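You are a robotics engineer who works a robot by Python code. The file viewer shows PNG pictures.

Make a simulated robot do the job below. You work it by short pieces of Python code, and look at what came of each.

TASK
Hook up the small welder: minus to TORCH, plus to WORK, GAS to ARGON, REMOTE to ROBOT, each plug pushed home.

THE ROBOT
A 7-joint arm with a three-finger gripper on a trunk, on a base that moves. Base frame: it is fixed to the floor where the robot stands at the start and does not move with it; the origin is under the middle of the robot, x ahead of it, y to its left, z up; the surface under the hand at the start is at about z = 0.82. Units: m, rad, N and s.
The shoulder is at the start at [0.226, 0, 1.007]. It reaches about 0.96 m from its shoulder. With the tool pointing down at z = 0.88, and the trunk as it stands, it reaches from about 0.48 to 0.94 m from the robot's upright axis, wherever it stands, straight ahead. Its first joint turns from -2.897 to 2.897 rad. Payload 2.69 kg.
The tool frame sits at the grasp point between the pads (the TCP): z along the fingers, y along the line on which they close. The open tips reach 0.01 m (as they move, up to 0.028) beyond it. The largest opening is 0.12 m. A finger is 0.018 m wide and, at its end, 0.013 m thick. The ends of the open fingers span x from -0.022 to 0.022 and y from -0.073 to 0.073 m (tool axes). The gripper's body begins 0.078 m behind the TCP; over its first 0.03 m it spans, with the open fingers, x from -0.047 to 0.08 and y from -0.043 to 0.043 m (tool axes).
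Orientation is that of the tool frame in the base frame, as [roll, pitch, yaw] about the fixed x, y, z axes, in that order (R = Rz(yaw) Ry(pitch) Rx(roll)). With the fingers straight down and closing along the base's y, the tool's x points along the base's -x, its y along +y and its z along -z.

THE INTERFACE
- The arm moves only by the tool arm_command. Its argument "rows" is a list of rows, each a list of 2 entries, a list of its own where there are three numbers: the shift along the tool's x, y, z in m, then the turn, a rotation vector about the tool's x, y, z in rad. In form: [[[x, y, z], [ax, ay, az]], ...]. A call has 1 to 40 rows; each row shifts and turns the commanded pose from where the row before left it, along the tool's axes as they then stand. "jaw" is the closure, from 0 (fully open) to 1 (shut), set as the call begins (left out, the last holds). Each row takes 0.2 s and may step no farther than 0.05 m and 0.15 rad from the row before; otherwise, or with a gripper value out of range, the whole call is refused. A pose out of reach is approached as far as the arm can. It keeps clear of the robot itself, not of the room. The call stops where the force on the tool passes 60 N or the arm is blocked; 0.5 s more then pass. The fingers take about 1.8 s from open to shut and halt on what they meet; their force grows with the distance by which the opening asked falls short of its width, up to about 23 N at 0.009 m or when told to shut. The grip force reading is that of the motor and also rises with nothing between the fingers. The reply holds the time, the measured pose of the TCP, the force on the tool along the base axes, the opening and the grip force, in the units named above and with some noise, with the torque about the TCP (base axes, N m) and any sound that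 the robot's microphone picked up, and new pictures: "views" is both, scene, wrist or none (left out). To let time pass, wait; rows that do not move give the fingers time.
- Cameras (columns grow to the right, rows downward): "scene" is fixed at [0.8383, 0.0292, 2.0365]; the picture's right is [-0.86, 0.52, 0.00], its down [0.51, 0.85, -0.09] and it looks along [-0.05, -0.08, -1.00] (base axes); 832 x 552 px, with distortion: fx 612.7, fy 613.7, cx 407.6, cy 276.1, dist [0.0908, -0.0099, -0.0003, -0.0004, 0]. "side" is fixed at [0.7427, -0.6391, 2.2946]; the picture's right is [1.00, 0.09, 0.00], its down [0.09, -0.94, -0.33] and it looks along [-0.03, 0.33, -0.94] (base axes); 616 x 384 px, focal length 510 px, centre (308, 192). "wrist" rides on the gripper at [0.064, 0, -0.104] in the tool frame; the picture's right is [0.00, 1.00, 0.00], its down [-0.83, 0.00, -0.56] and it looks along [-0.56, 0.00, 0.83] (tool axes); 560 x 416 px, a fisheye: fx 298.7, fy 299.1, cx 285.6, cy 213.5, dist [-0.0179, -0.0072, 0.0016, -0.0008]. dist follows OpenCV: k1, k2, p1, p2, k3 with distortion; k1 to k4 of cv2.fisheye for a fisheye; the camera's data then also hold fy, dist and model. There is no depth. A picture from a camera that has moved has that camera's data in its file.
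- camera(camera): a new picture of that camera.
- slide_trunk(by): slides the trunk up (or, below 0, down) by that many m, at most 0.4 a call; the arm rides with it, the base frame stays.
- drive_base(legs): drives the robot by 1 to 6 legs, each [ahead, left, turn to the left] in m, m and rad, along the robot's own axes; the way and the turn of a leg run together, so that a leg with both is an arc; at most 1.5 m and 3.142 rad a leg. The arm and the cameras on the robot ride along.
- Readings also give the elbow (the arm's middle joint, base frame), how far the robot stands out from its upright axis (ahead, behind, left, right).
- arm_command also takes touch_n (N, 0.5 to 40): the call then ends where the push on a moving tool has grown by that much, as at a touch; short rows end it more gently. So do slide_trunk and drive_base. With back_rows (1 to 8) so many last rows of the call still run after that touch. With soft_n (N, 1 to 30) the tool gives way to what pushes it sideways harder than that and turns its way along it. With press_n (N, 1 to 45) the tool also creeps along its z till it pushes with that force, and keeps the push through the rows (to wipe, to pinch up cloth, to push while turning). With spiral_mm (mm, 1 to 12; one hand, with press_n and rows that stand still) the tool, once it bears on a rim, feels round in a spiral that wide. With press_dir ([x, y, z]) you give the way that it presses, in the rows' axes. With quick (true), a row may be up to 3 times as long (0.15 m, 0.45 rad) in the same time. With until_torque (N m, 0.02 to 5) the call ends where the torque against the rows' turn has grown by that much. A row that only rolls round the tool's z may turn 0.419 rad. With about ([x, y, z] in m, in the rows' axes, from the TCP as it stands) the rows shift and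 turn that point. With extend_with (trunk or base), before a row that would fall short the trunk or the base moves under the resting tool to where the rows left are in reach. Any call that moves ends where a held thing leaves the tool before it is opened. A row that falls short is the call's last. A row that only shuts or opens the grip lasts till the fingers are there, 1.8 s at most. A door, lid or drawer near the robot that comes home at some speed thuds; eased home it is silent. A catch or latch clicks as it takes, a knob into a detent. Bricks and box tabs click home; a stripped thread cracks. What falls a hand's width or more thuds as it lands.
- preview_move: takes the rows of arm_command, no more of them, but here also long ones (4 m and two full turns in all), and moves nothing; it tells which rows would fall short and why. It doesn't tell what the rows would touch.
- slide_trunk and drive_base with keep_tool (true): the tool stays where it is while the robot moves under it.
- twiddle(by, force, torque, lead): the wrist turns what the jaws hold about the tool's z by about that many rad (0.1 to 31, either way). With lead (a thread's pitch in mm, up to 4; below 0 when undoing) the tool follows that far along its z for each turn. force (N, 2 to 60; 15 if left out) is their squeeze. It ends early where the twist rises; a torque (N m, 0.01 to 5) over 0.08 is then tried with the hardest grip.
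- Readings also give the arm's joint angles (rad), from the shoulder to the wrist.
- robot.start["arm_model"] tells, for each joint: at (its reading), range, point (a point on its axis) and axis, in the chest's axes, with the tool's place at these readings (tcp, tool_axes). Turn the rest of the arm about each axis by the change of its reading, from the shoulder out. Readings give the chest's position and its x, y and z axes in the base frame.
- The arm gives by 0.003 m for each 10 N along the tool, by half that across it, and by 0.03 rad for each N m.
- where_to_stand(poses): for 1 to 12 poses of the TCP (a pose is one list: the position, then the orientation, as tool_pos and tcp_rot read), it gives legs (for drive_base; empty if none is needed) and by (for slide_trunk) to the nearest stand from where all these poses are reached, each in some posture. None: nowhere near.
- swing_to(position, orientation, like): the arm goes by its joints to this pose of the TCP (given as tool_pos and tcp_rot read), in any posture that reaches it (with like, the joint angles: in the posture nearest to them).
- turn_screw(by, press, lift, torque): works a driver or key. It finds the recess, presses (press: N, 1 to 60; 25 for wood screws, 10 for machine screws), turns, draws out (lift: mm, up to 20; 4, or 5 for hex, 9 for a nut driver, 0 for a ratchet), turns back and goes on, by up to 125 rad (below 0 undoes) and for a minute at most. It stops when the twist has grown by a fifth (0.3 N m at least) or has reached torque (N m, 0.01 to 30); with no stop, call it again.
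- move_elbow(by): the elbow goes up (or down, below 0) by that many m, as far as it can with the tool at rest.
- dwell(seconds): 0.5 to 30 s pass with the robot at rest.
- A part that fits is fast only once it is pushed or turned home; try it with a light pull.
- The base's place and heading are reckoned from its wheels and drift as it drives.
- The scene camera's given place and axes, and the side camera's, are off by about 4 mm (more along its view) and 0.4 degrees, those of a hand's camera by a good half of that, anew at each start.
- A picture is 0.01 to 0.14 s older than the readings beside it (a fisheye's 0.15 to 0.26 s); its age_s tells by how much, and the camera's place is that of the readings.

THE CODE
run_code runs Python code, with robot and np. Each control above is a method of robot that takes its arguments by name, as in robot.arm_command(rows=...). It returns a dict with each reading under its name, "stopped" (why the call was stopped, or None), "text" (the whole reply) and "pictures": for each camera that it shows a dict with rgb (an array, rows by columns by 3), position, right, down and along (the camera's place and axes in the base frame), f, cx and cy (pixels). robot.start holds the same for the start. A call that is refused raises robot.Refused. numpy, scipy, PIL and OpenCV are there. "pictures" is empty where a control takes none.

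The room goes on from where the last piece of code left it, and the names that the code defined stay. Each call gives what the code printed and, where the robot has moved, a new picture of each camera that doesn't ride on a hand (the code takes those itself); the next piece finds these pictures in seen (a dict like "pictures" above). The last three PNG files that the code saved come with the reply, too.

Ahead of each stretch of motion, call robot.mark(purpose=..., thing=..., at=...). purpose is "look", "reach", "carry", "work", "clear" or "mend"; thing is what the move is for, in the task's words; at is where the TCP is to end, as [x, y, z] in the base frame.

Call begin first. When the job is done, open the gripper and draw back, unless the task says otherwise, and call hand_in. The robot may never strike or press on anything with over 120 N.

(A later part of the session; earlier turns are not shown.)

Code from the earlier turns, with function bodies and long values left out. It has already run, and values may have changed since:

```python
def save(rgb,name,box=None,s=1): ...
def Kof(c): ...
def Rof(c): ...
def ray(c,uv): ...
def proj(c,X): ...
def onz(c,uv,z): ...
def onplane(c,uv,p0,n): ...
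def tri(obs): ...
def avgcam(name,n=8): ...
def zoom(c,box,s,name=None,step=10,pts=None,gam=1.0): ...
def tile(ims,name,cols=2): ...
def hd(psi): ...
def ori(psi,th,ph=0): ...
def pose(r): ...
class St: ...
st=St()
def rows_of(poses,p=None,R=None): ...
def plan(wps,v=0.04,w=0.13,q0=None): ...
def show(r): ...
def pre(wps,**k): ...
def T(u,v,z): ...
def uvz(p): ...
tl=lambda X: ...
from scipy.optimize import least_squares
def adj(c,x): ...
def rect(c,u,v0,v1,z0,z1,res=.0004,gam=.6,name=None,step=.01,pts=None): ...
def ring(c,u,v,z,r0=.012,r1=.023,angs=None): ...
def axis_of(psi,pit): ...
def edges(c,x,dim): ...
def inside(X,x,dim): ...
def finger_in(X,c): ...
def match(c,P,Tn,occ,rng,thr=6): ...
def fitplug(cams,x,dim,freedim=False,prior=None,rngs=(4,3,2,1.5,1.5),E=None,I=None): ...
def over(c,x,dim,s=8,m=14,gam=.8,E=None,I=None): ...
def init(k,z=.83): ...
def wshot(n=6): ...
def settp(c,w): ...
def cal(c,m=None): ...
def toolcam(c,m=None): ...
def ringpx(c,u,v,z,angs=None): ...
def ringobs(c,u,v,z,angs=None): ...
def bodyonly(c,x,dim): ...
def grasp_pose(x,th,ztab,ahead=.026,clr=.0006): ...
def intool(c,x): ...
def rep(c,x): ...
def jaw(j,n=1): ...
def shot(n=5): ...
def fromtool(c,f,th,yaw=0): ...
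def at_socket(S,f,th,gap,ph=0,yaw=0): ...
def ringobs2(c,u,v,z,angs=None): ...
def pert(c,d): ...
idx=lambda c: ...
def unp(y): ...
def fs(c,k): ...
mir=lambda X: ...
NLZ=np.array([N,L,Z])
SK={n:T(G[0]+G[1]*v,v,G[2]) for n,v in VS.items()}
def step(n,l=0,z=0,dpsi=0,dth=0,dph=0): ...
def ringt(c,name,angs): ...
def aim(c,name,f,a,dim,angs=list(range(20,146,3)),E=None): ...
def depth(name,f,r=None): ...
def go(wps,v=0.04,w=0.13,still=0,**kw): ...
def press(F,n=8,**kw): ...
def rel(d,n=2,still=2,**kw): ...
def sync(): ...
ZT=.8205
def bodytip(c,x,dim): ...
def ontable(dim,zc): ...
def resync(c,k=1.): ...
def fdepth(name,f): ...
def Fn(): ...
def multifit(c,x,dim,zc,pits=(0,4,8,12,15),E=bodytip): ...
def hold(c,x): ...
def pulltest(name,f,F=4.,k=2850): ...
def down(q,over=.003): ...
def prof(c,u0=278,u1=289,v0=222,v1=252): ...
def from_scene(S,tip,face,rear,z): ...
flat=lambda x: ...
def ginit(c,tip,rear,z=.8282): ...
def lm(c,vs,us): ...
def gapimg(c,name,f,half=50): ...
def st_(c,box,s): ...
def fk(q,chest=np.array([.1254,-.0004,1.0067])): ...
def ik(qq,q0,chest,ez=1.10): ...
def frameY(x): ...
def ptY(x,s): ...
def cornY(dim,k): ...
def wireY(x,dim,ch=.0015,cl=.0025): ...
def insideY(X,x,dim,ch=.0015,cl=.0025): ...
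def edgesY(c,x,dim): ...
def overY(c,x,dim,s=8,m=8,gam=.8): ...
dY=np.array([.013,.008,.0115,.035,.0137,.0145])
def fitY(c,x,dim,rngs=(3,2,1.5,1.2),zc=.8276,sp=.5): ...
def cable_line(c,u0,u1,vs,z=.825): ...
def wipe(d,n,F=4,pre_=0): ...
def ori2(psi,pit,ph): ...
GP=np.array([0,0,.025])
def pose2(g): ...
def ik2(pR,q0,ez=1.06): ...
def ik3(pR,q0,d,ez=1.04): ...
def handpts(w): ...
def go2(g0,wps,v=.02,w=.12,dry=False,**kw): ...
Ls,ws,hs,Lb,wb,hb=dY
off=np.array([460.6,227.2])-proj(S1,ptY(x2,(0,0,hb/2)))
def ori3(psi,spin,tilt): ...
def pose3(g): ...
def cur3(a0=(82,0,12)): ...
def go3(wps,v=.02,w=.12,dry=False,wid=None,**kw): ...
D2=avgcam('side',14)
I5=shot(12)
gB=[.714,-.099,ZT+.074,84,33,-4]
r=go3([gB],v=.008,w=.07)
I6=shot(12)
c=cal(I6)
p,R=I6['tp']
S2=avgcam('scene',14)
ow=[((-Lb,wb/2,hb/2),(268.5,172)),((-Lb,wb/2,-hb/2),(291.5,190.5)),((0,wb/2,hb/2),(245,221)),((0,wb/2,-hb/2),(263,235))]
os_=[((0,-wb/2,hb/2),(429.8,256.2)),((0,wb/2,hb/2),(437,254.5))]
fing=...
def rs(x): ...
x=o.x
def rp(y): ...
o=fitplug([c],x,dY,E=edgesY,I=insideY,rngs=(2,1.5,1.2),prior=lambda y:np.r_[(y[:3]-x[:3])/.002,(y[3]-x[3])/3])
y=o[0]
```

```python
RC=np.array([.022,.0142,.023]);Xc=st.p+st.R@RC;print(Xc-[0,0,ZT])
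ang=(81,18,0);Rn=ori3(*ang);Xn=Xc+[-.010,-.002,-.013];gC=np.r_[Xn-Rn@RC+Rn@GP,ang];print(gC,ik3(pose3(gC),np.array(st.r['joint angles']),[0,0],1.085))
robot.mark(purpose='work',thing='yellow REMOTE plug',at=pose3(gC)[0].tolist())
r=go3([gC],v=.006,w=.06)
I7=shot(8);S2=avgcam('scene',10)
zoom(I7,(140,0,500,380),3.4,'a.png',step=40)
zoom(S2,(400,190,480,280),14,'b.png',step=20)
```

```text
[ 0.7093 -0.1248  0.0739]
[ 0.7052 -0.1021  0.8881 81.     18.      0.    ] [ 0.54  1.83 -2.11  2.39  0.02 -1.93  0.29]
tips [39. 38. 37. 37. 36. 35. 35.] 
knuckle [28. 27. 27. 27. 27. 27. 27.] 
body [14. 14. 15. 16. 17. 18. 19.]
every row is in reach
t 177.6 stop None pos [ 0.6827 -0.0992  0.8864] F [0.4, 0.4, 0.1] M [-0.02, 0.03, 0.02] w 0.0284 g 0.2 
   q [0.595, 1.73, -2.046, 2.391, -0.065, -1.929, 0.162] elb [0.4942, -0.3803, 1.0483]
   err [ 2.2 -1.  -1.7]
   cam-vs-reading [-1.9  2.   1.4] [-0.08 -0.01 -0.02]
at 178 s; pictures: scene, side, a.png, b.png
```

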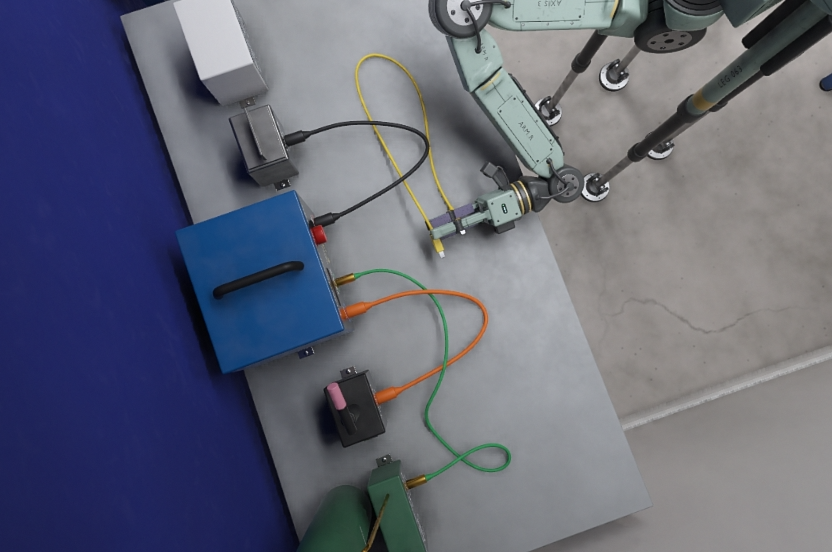

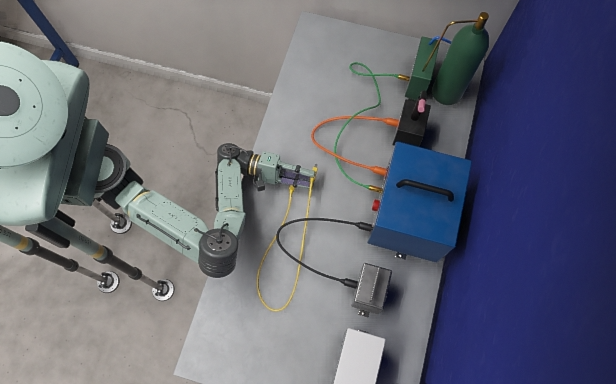

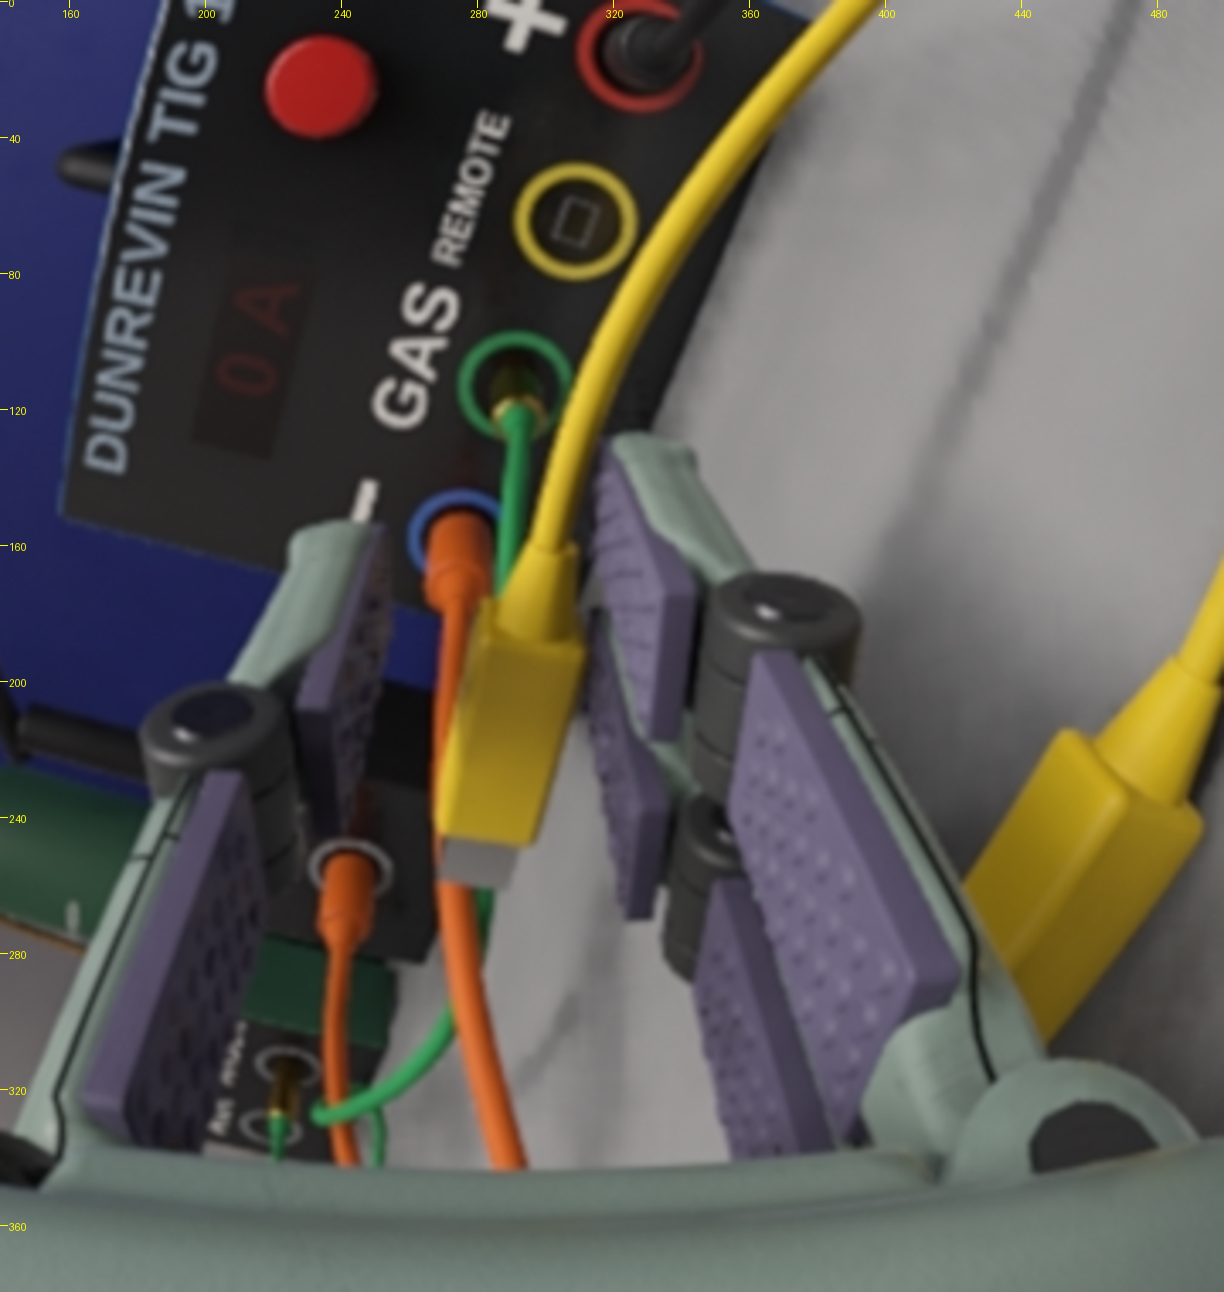

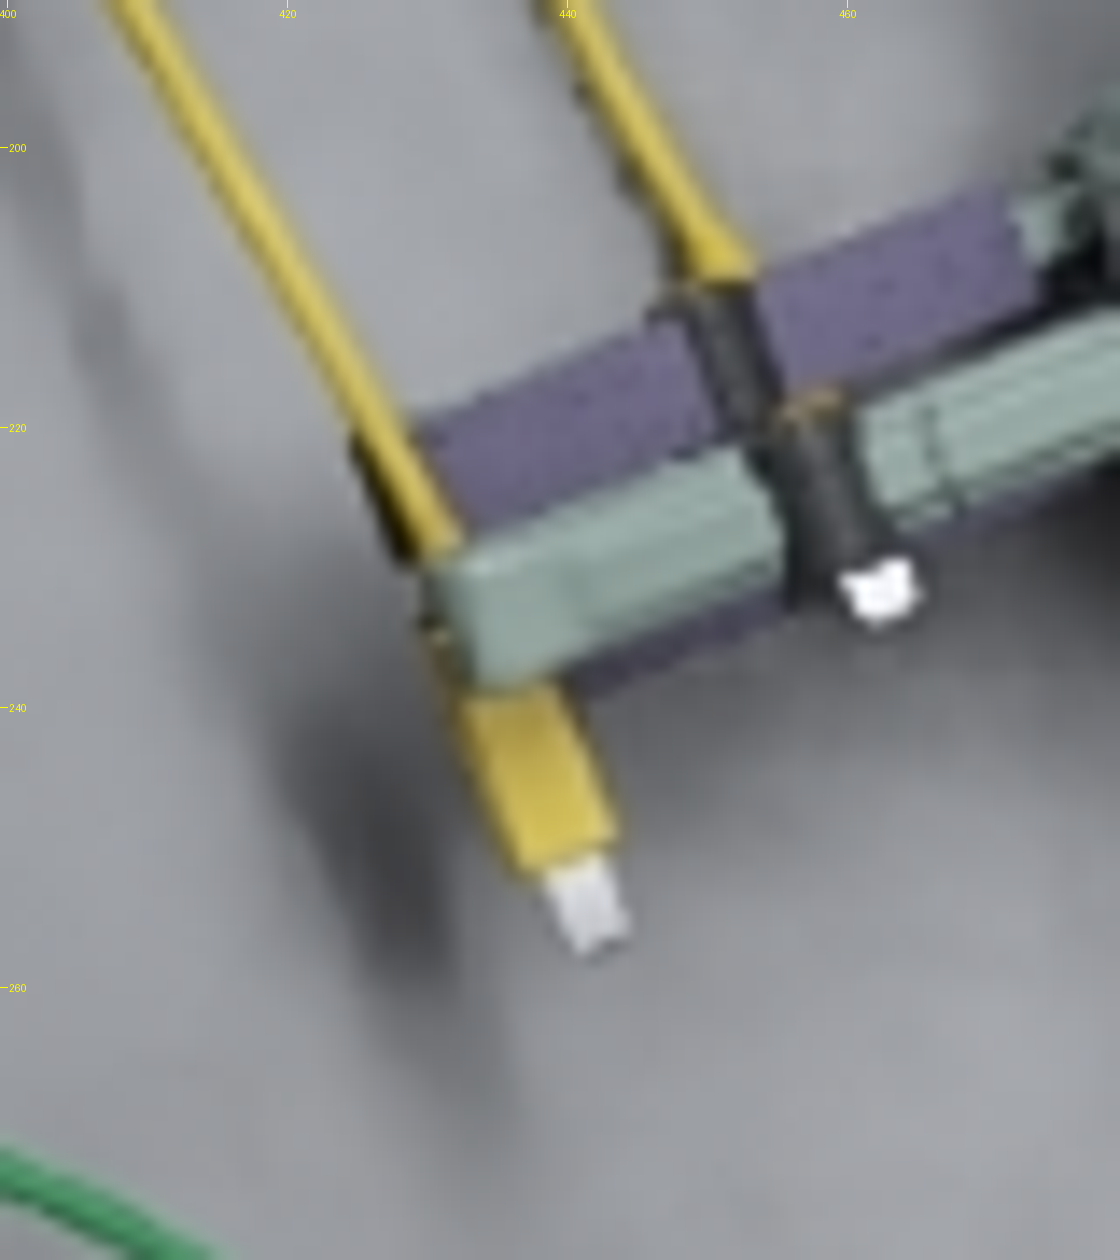

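```python
robot.mark(purpose='reach',thing='yellow REMOTE plug',at=st.p.tolist())
jaw(1)
I8=shot(10);c=cal(I8);p,R=I8['tp'];S2=avgcam('scene',8)
dR=dY[[0,2,1,3,5,4]].copy()
def fit_held(c,f,th,dim,rngs=(3,2,1.5,1.2),sz=.001,free=False):
    # fit in a virtual upright hand frame
    d=dict(c);R0=ori(0,0,0);d['tp']=(np.zeros(3),R0);cc=cal(d);x=np.r_[R0@f,0,-th,0]
    o=fitplug([cc],x,dim,freedim=free,E=edgesY,I=insideY,rngs=rngs,prior=lambda y:np.r_[(y[2]-x[2])/sz,[y[5]/.5]*3,(y[4]-x[4])/5])
    y=o[0];ff=R0.T@y[:3];a=R0.T@axis_of(y[3],y[4]);print('held: face',ff.round(4),'yaw',y[3].round(2),'th',(-y[4]).round(2),'res',o[2],o[1]);return ff,a,overY(cc,y,o[1],s=8)
f,a,im=fit_held(I8,np.array([-.0375,0,.022]),0,dR,sz=.003)
tile([zoom(I8,(200,60,380,320),3.4,step=40),im],'a.png')
zoom(S2,(400,190,480,280),10,'b.png',step=20)
X,Xs,n,e=ringt(I8,'rem',list(range(0,360,4)));print(NLZ@(X-SK['rem'])*1e3,NLZ@(Xs-SK['rem'])*1e3,n,e)
```

```text
t 178.4 stop None pos [ 0.6825 -0.0992  0.8865] F [-0.5, -0.6, 0.5] M [-0.02, 0.0, 0.02] w 0.0172 g 23.1 
   q [0.595, 1.731, -2.046, 2.391, -0.063, -1.93, 0.162] elb [0.4942, -0.3803, 1.0483]
   cam-vs-reading [-1.7  2.   1.4] [-0.06  0.   -0.08]
held: face [-0.0388 -0.0009  0.0233] yaw -1.12 th -0.41 res 0.19 [0.013  0.0115 0.008  0.035  0.0145 0.0137]
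[0.0114 3.2649 1.1009] [3.9278 3.613  0.6613] 55 0.03
at 178 s; pictures: scene, side, a.png, b.png
```

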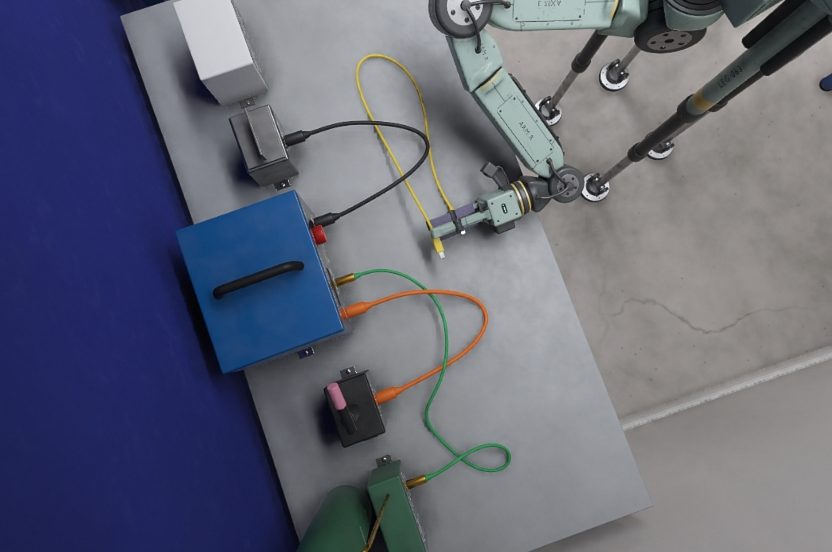

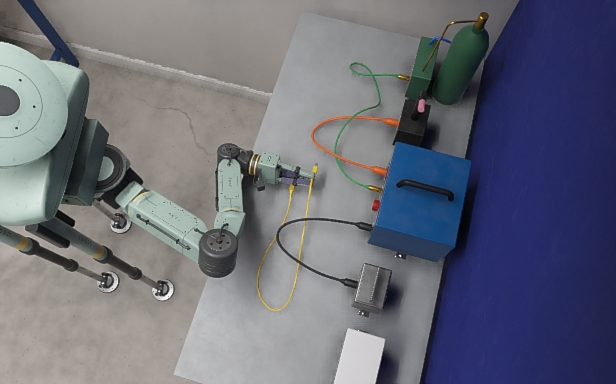

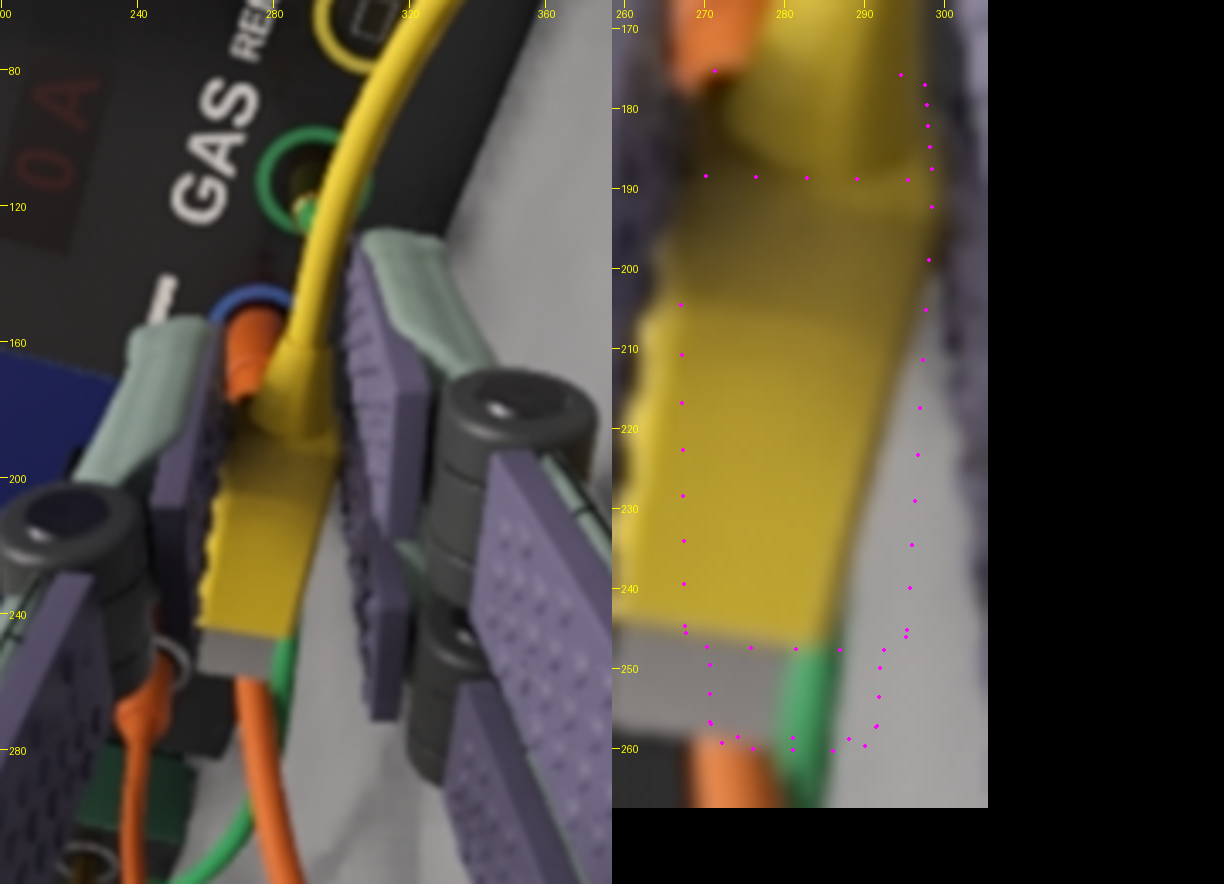

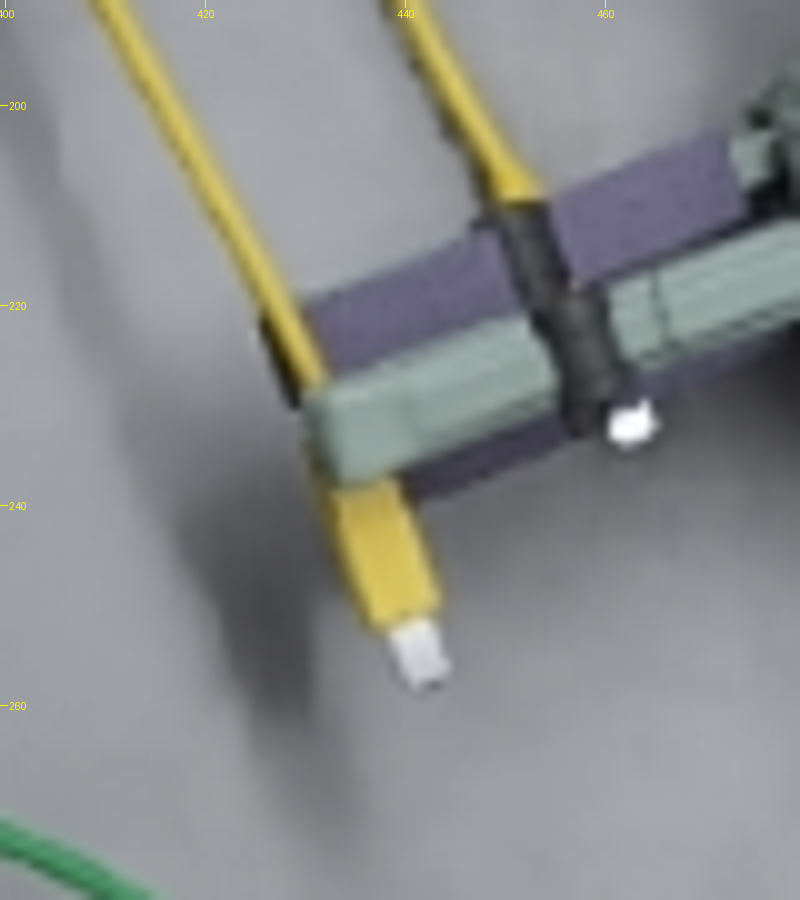

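```python
def fit_held(c,f,th,dim,rngs=(3,2,1.5,1.2),sz=.001,free=False,yaw=0,sr=.5):
    d=dict(c);R0=ori(0,0,0);d['tp']=(np.zeros(3),R0);cc=cal(d);x=np.r_[R0@f,yaw,-th,0]
    o=fitplug([cc],x,dim,freedim=free,E=edgesY,I=insideY,rngs=rngs,prior=lambda y:np.r_[(y[2]-x[2])/sz,[y[5]/sr]*3,(y[4]-x[4])/5])
    y=o[0];ff=R0.T@y[:3];a=R0.T@axis_of(y[3],y[4]);print('held: face',ff.round(4),'yaw',y[3].round(2),'th',(-y[4]).round(2),'roll',y[5].round(1),'res',o[2],o[1]);return ff,a,overY(cc,y,o[1],s=8)
f,a,im=fit_held(I8,np.array([-.038,-.006,.023]),0,dR,sz=.002,yaw=-9,sr=10)
gD=[.704,-.106,ZT+.013,88,0,90]
robot.mark(purpose='carry',thing='yellow REMOTE plug',at=pose3(gD)[0].tolist())
r=go3([[.707,-.103,ZT+.043,84,7,45],gD],v=.02,w=.135)
I9=shot(8);S2=avgcam('scene',8)
f,a,im2=fit_held(I9,f,0,dR,sz=.002,yaw=-9,sr=10)
tile([zoom(I9,(180,60,480,320),3,step=40),im2],'a.png')
zoom(S2,(400,190,500,280),10,'b.png',step=20)
```

```text
held: face [-0.0382 -0.0052  0.0238] yaw -9.56 th -0.97 roll 0.7 res 0.19 [0.013  0.0115 0.008  0.035  0.0145 0.0137]
tips [39. 36. 34. 31. 28. 26. 24. 22. 20. 18. 15. 13. 11. 10.] 
knuckle [33. 37. 40. 44. 49. 52. 56. 59. 62. 64. 65. 65. 64. 64.] 
body [ 22.  31.  42.  52.  63.  73.  83.  92. 100. 106. 111. 114. 116. 116.]
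every row is in reach
t 181.8 stop None pos [ 0.7042 -0.1051  0.8589] F [0.1, -0.7, 0.4] M [-0.03, 0.0, -0.01] w 0.0172 g 23.0 
   q [0.625, 1.588, -1.368, 1.642, 1.611, -1.766, -0.511] elb [0.4908, -0.3889, 1.0213]
   err [0.2 0.9 0.4]
   cam-vs-reading [-0.8 -1.  -1.4] [-0.11 -0.04  0.04]
held: face [-0.0365 -0.006   0.0219] yaw -9.71 th 0.18 roll -6.2 res 0.29 [0.013  0.0115 0.008  0.035  0.0145 0.0137]
at 182 s; pictures: scene, side, a.png, b.png
```

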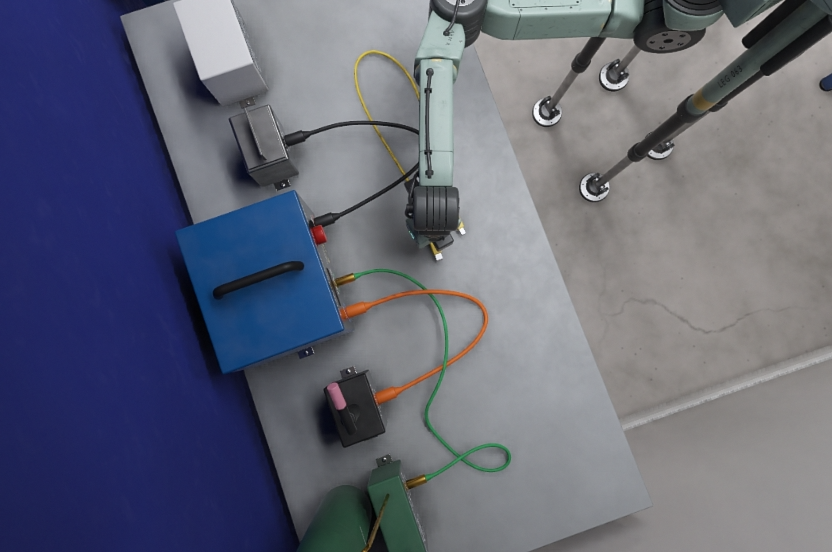

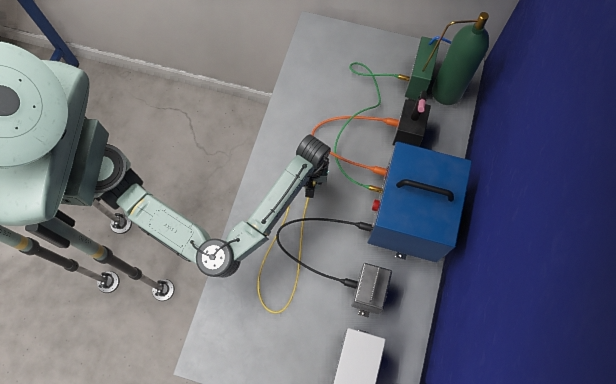

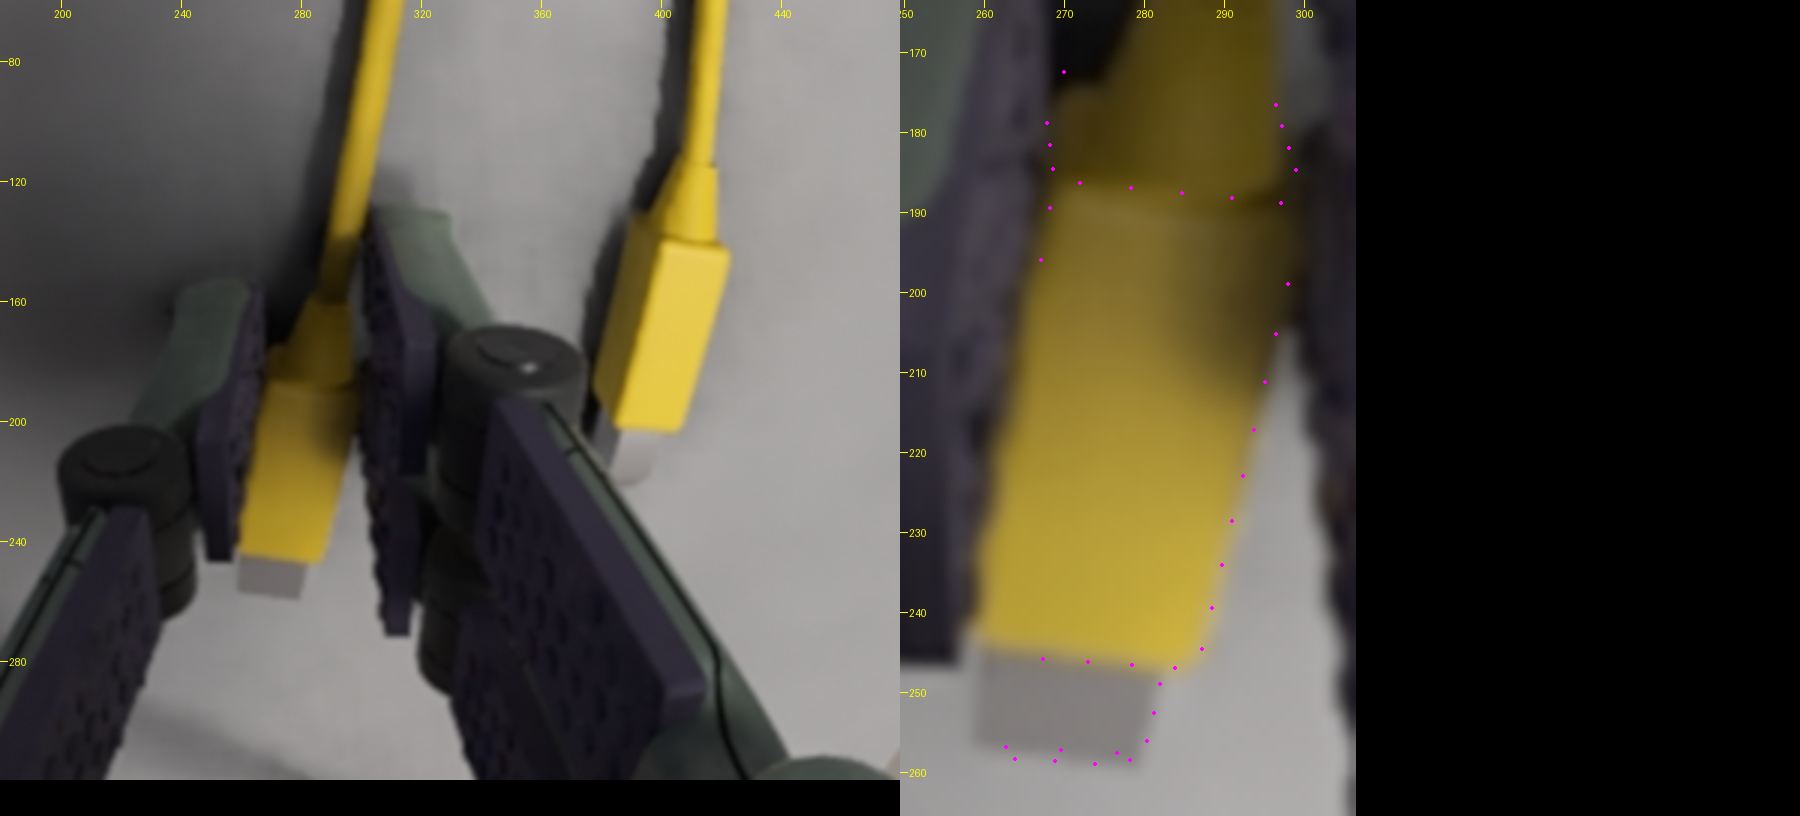

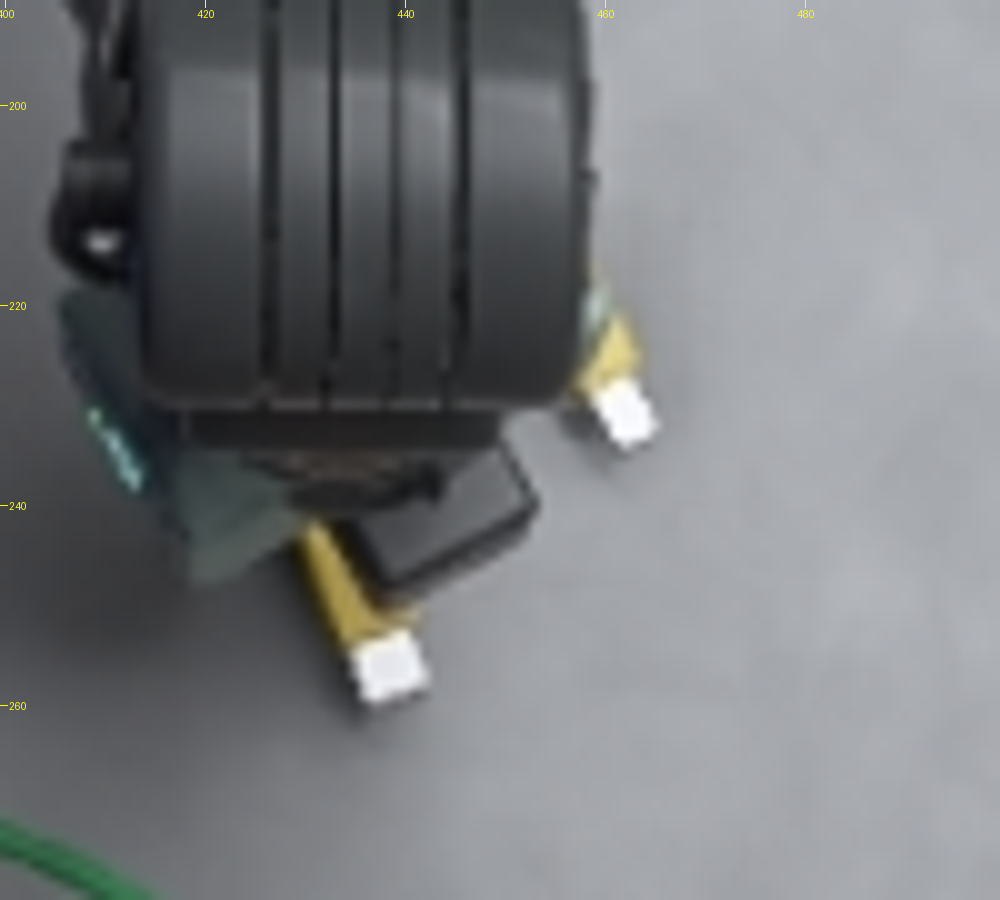

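```python
st.q=np.r_[st.p,88,0,0];print(np.abs(ori(88,0,0)-st.R).max())
robot.mark(purpose='carry',thing='yellow REMOTE plug',at=(st.p-[0,0,.008]).tolist())
go([step(0,0,-.011)],v=.0018,touch_n=2.5)
jaw(1-.022/.12,2)
J1=shot(8);c=cal(J1);x0=fromtool(J1,f,a) if False else np.r_[J1['tp'][0]+J1['tp'][1]@f,79,0,0]
x0[2]=.8273
o=fitplug([c],x0,dR,freedim=True,E=edgesY,I=insideY,rngs=(4,3,2,1.5),prior=lambda x:np.r_[[(x[2]-.8273)/.0003]*8,x[4]/.3,[x[5]/.5]*3]);print(o)
tile([zoom(J1,(180,60,480,320),3,step=40),overY(c,o[0],o[1])],'a.png')
```

```text
3.7098600279681677e-16
t 184.0 stop stopped in row 8: the force on the tool changed by as much as was asked; the commanded pose now lies on the row's line, as far along as the tool got pos [ 0.7036 -0.1049  0.8495] F [0.7, -0.5, 0.5] M [0.05, 0.01, -0.03] w 0.0172 g 22.5 
   q [0.628, 1.573, -1.379, 1.648, 1.595, -1.758, -0.511] elb [0.4901, -0.3902, 1.0179]
   err mm [-0.4  1.1  0. ] deg [ 0.41  0.31 -0.19]
t 184.7 stop None pos [ 0.7036 -0.1049  0.8494] F [1.0, 0.2, 0.1] M [0.02, -0.01, 0.01] w 0.0217 g 0.0 
   q [0.628, 1.573, -1.379, 1.648, 1.595, -1.758, -0.511] elb [0.4873, -0.39, 1.0157]
   cam-vs-reading [ 1.3 -0.9 -0.5] [-0.09 -0.04  0.07]
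(array([ 0.7095, -0.0676,  0.8273, 81.5702,  0.0058, -0.0084]), array([0.0114, 0.0103, 0.0073, 0.0384, 0.0149, 0.0148]), np.float64(0.15))
at 185 s; pictures: scene, side, a.png
```

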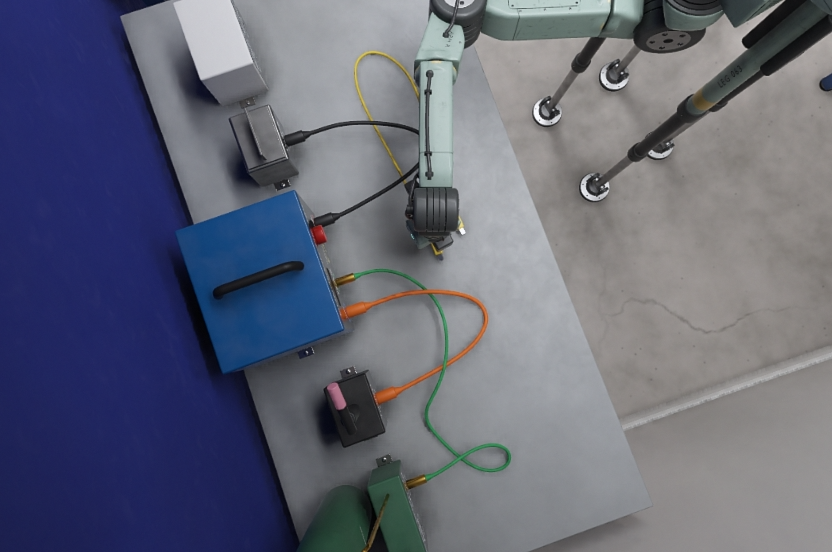

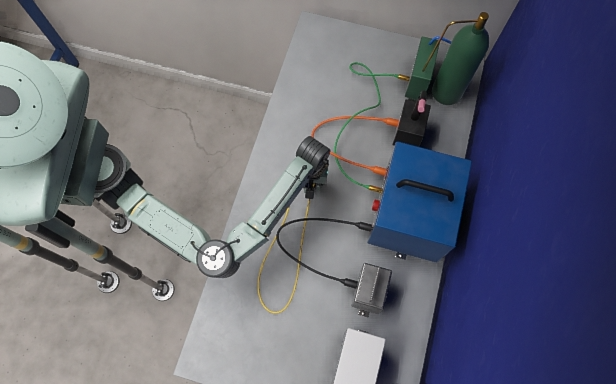

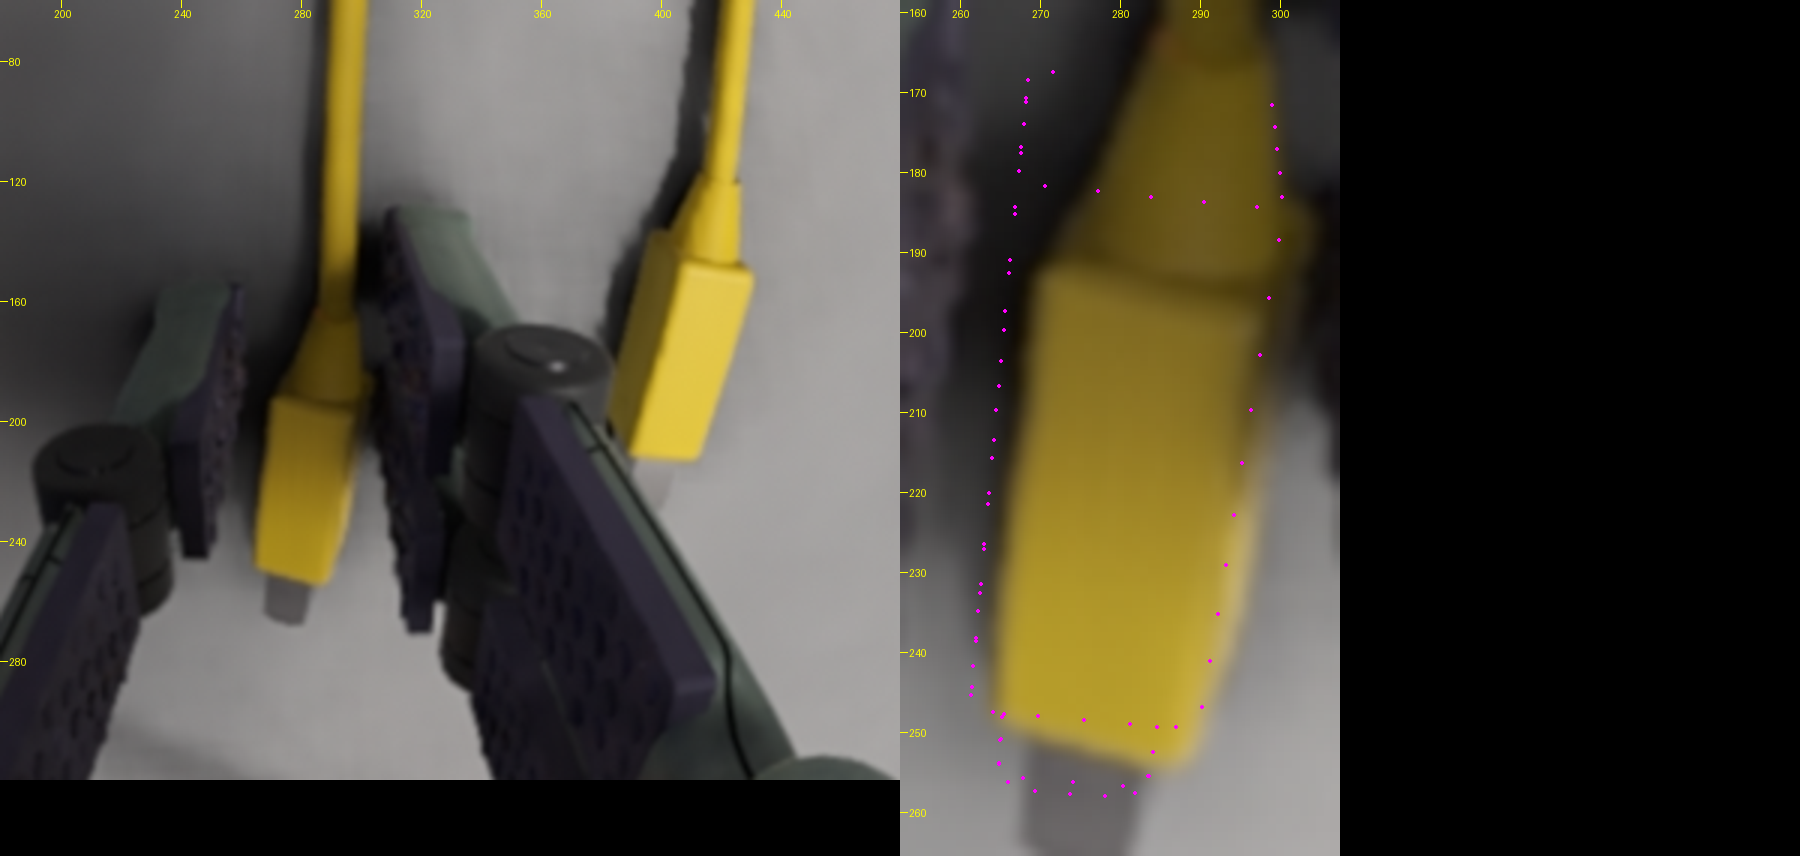

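```python
robot.mark(purpose='mend',thing='yellow REMOTE plug',at=[.704,-.097,.851])
go([np.r_[.7035,-.098,.852,83,0,0]],v=.01,w=.08,still=2,jaw=1-.029/.12)
J2=shot(8);c=cal(J2)
dY=np.array([.013,.008,.0115,.035,.0137,.0152])
x=fitY(J2,[.7075,-.0676,.8281,82,0,0],dY,rngs=(6,4,3,2,1.5),zc=.8281)
print(intool(J2,x))
tile([zoom(J2,(180,60,480,320),3,step=40),overY(c,x,dY)],'a.png')
```

```text
t 185.8 stop None pos [ 0.7048 -0.0971  0.8518] F [-0.9, -0.2, 0.2] M [-0.01, 0.02, 0.02] w 0.0286 g 0.1 
   q [0.609, 1.574, -1.374, 1.641, 1.595, -1.763, -0.414] elb [0.4927, -0.3825, 1.018]
   err mm [ 1.3  0.9 -0.2] deg [0.42 0.1  0.11]
   cam-vs-reading [-1.1  0.8  0.1] [-0.06  0.22 -0.11]
[ 0.7076 -0.0653  0.8283 79.3902  0.3922  0.0008] 0.2
(array([-0.0315,  0.0004,  0.0237]), array([-0.998 , -0.064 , -0.0009]))
at 186 s; pictures: scene, side, a.png
```

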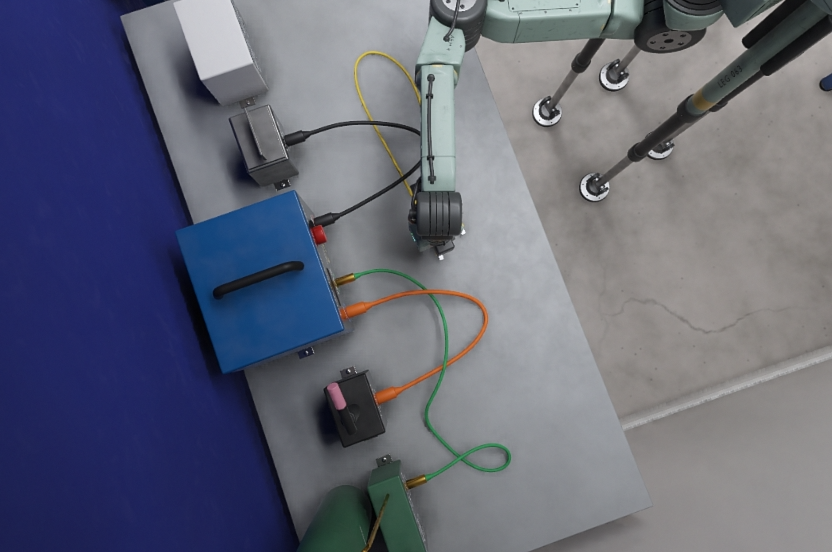

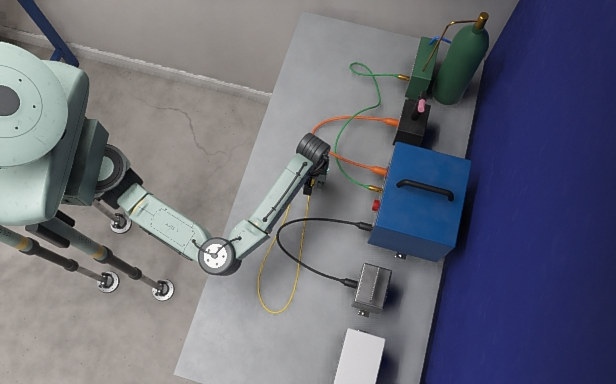

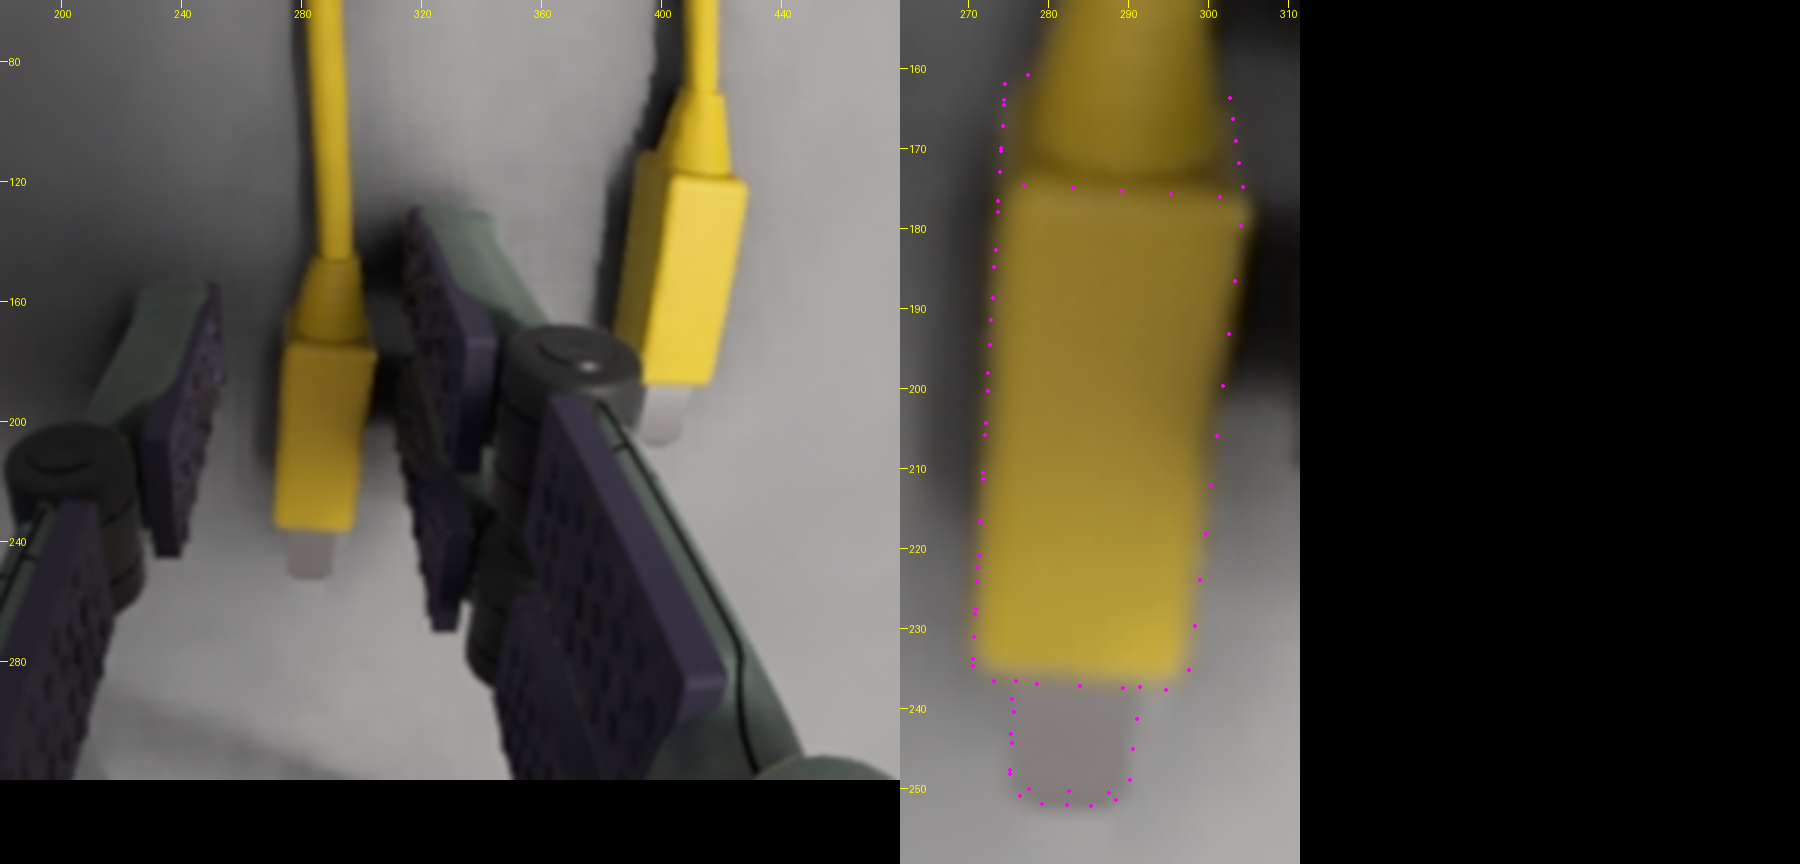

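```python
Gp=x[:3]-.0295*hd(x[3]);q=np.r_[Gp[0],Gp[1],.851,80.5,0,0]
robot.mark(purpose='reach',thing='yellow REMOTE plug',at=[Gp[0],Gp[1],.8485])
go([q,q-[0,0,.005,0,0,0]],v=.0018,w=.02,touch_n=2.5)
jaw(1)
J3=shot();f,a,im=fit_held(J3,np.array([-.0295,0,.0208]),0,dY,sz=.001)
st.g3=cur3((80,0,90));print(st.g3)
gB=[.711,-.100,ZT+.074,83,35,-3]
robot.mark(purpose='work',thing='yellow REMOTE plug',at=pose3(gB)[0].tolist())
st.g3[3:]=[st.q[3],0,90]
r=go3([[.707,-.097,ZT+.040,82,6,48],gB],v=.02,w=.135)
J4=shot();fit_held(J4,f,0,dY,sz=.001)
if r and not r['stopped']: jaw(1-.031/.12,4)
J5=shot(8);S2=avgcam('scene',10)
tile([zoom(J4,(180,0,440,330),3.4,step=40),zoom(J5,(180,0,440,330),3.4,step=40)],'a.png')
zoom(S2,(400,190,480,280),14,'b.png',step=20)
```

```text
t 187.8 stop stopped in row 7: the force on the tool changed by as much as was asked; the commanded pose now lies on the row's line, as far along as the tool got pos [ 0.7029 -0.0934  0.8483] F [-0.5, -0.5, 0.6] M [0.01, -0.02, -0.03] w 0.0286 g 0.0 
   q [0.604, 1.567, -1.375, 1.646, 1.588, -1.761, -0.363] elb [0.4936, -0.3832, 1.0127]
   err mm [ 0.7  0.9 -0. ] deg [0.49 0.13 0.15]
t 188.5 stop None pos [ 0.7029 -0.0934  0.8482] F [0.1, 0.1, 0.3] M [-0.01, 0.01, 0.01] w 0.0141 g 22.5 
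   q [0.604, 1.567, -1.375, 1.646, 1.588, -1.761, -0.363] elb [0.4936, -0.3832, 1.0127]
   cam-vs-reading [-0.5 -0.3 -0.4] [-0.12  0.12 -0.02]
held: face [-0.0292  0.0005  0.0207] yaw -1.33 th -0.33 roll -0.0 res 0.19 [0.013  0.008  0.0115 0.035  0.0137 0.0152]
[ 0.7022 -0.0943  0.8233 80.      0.5    90.    ]
tips [ 1.  6. 10. 14. 18. 22. 25. 28. 31. 34. 36. 39. 42. 44. 45.] 
knuckle [55. 57. 59. 60. 60. 58. 56. 53. 50. 47. 44. 41. 38. 35. 35.] 
body [106. 106. 105. 101.  96.  89.  81.  72.  63.  54.  44.  36.  28.  20.  16.]
every row is in reach
t 192.0 stop None pos [ 0.687  -0.0978  0.8941] F [-0.3, -0.4, -0.5] M [0.01, 0.0, -0.01] w 0.014 g 23.2 
   q [0.538, 1.852, -2.138, 2.381, -0.038, -1.913, 0.005] elb [0.4966, -0.3599, 1.0881]
   err [ 0.8 -0.8  0.9]
   cam-vs-reading [-0.   1.  -0.6] [-0.13  0.13  0.15]
held: face [-0.0292  0.0001  0.0208] yaw -0.94 th 0.31 roll -0.0 res 0.18 [0.013  0.008  0.0115 0.035  0.0137 0.0152]
t 193.4 stop None pos [ 0.6869 -0.0978  0.894 ] F [-1.3, -0.1, 0.3] M [0.01, 0.0, -0.03] w 0.0313 g 0.2 
   q [0.538, 1.852, -2.138, 2.381, -0.038, -1.913, 0.005] elb [0.4966, -0.3599, 1.0881]
   cam-vs-reading [-0.1  1.  -0.6] [-0.12  0.16  0.06]
at 193 s; pictures: scene, side, a.png, b.png
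```

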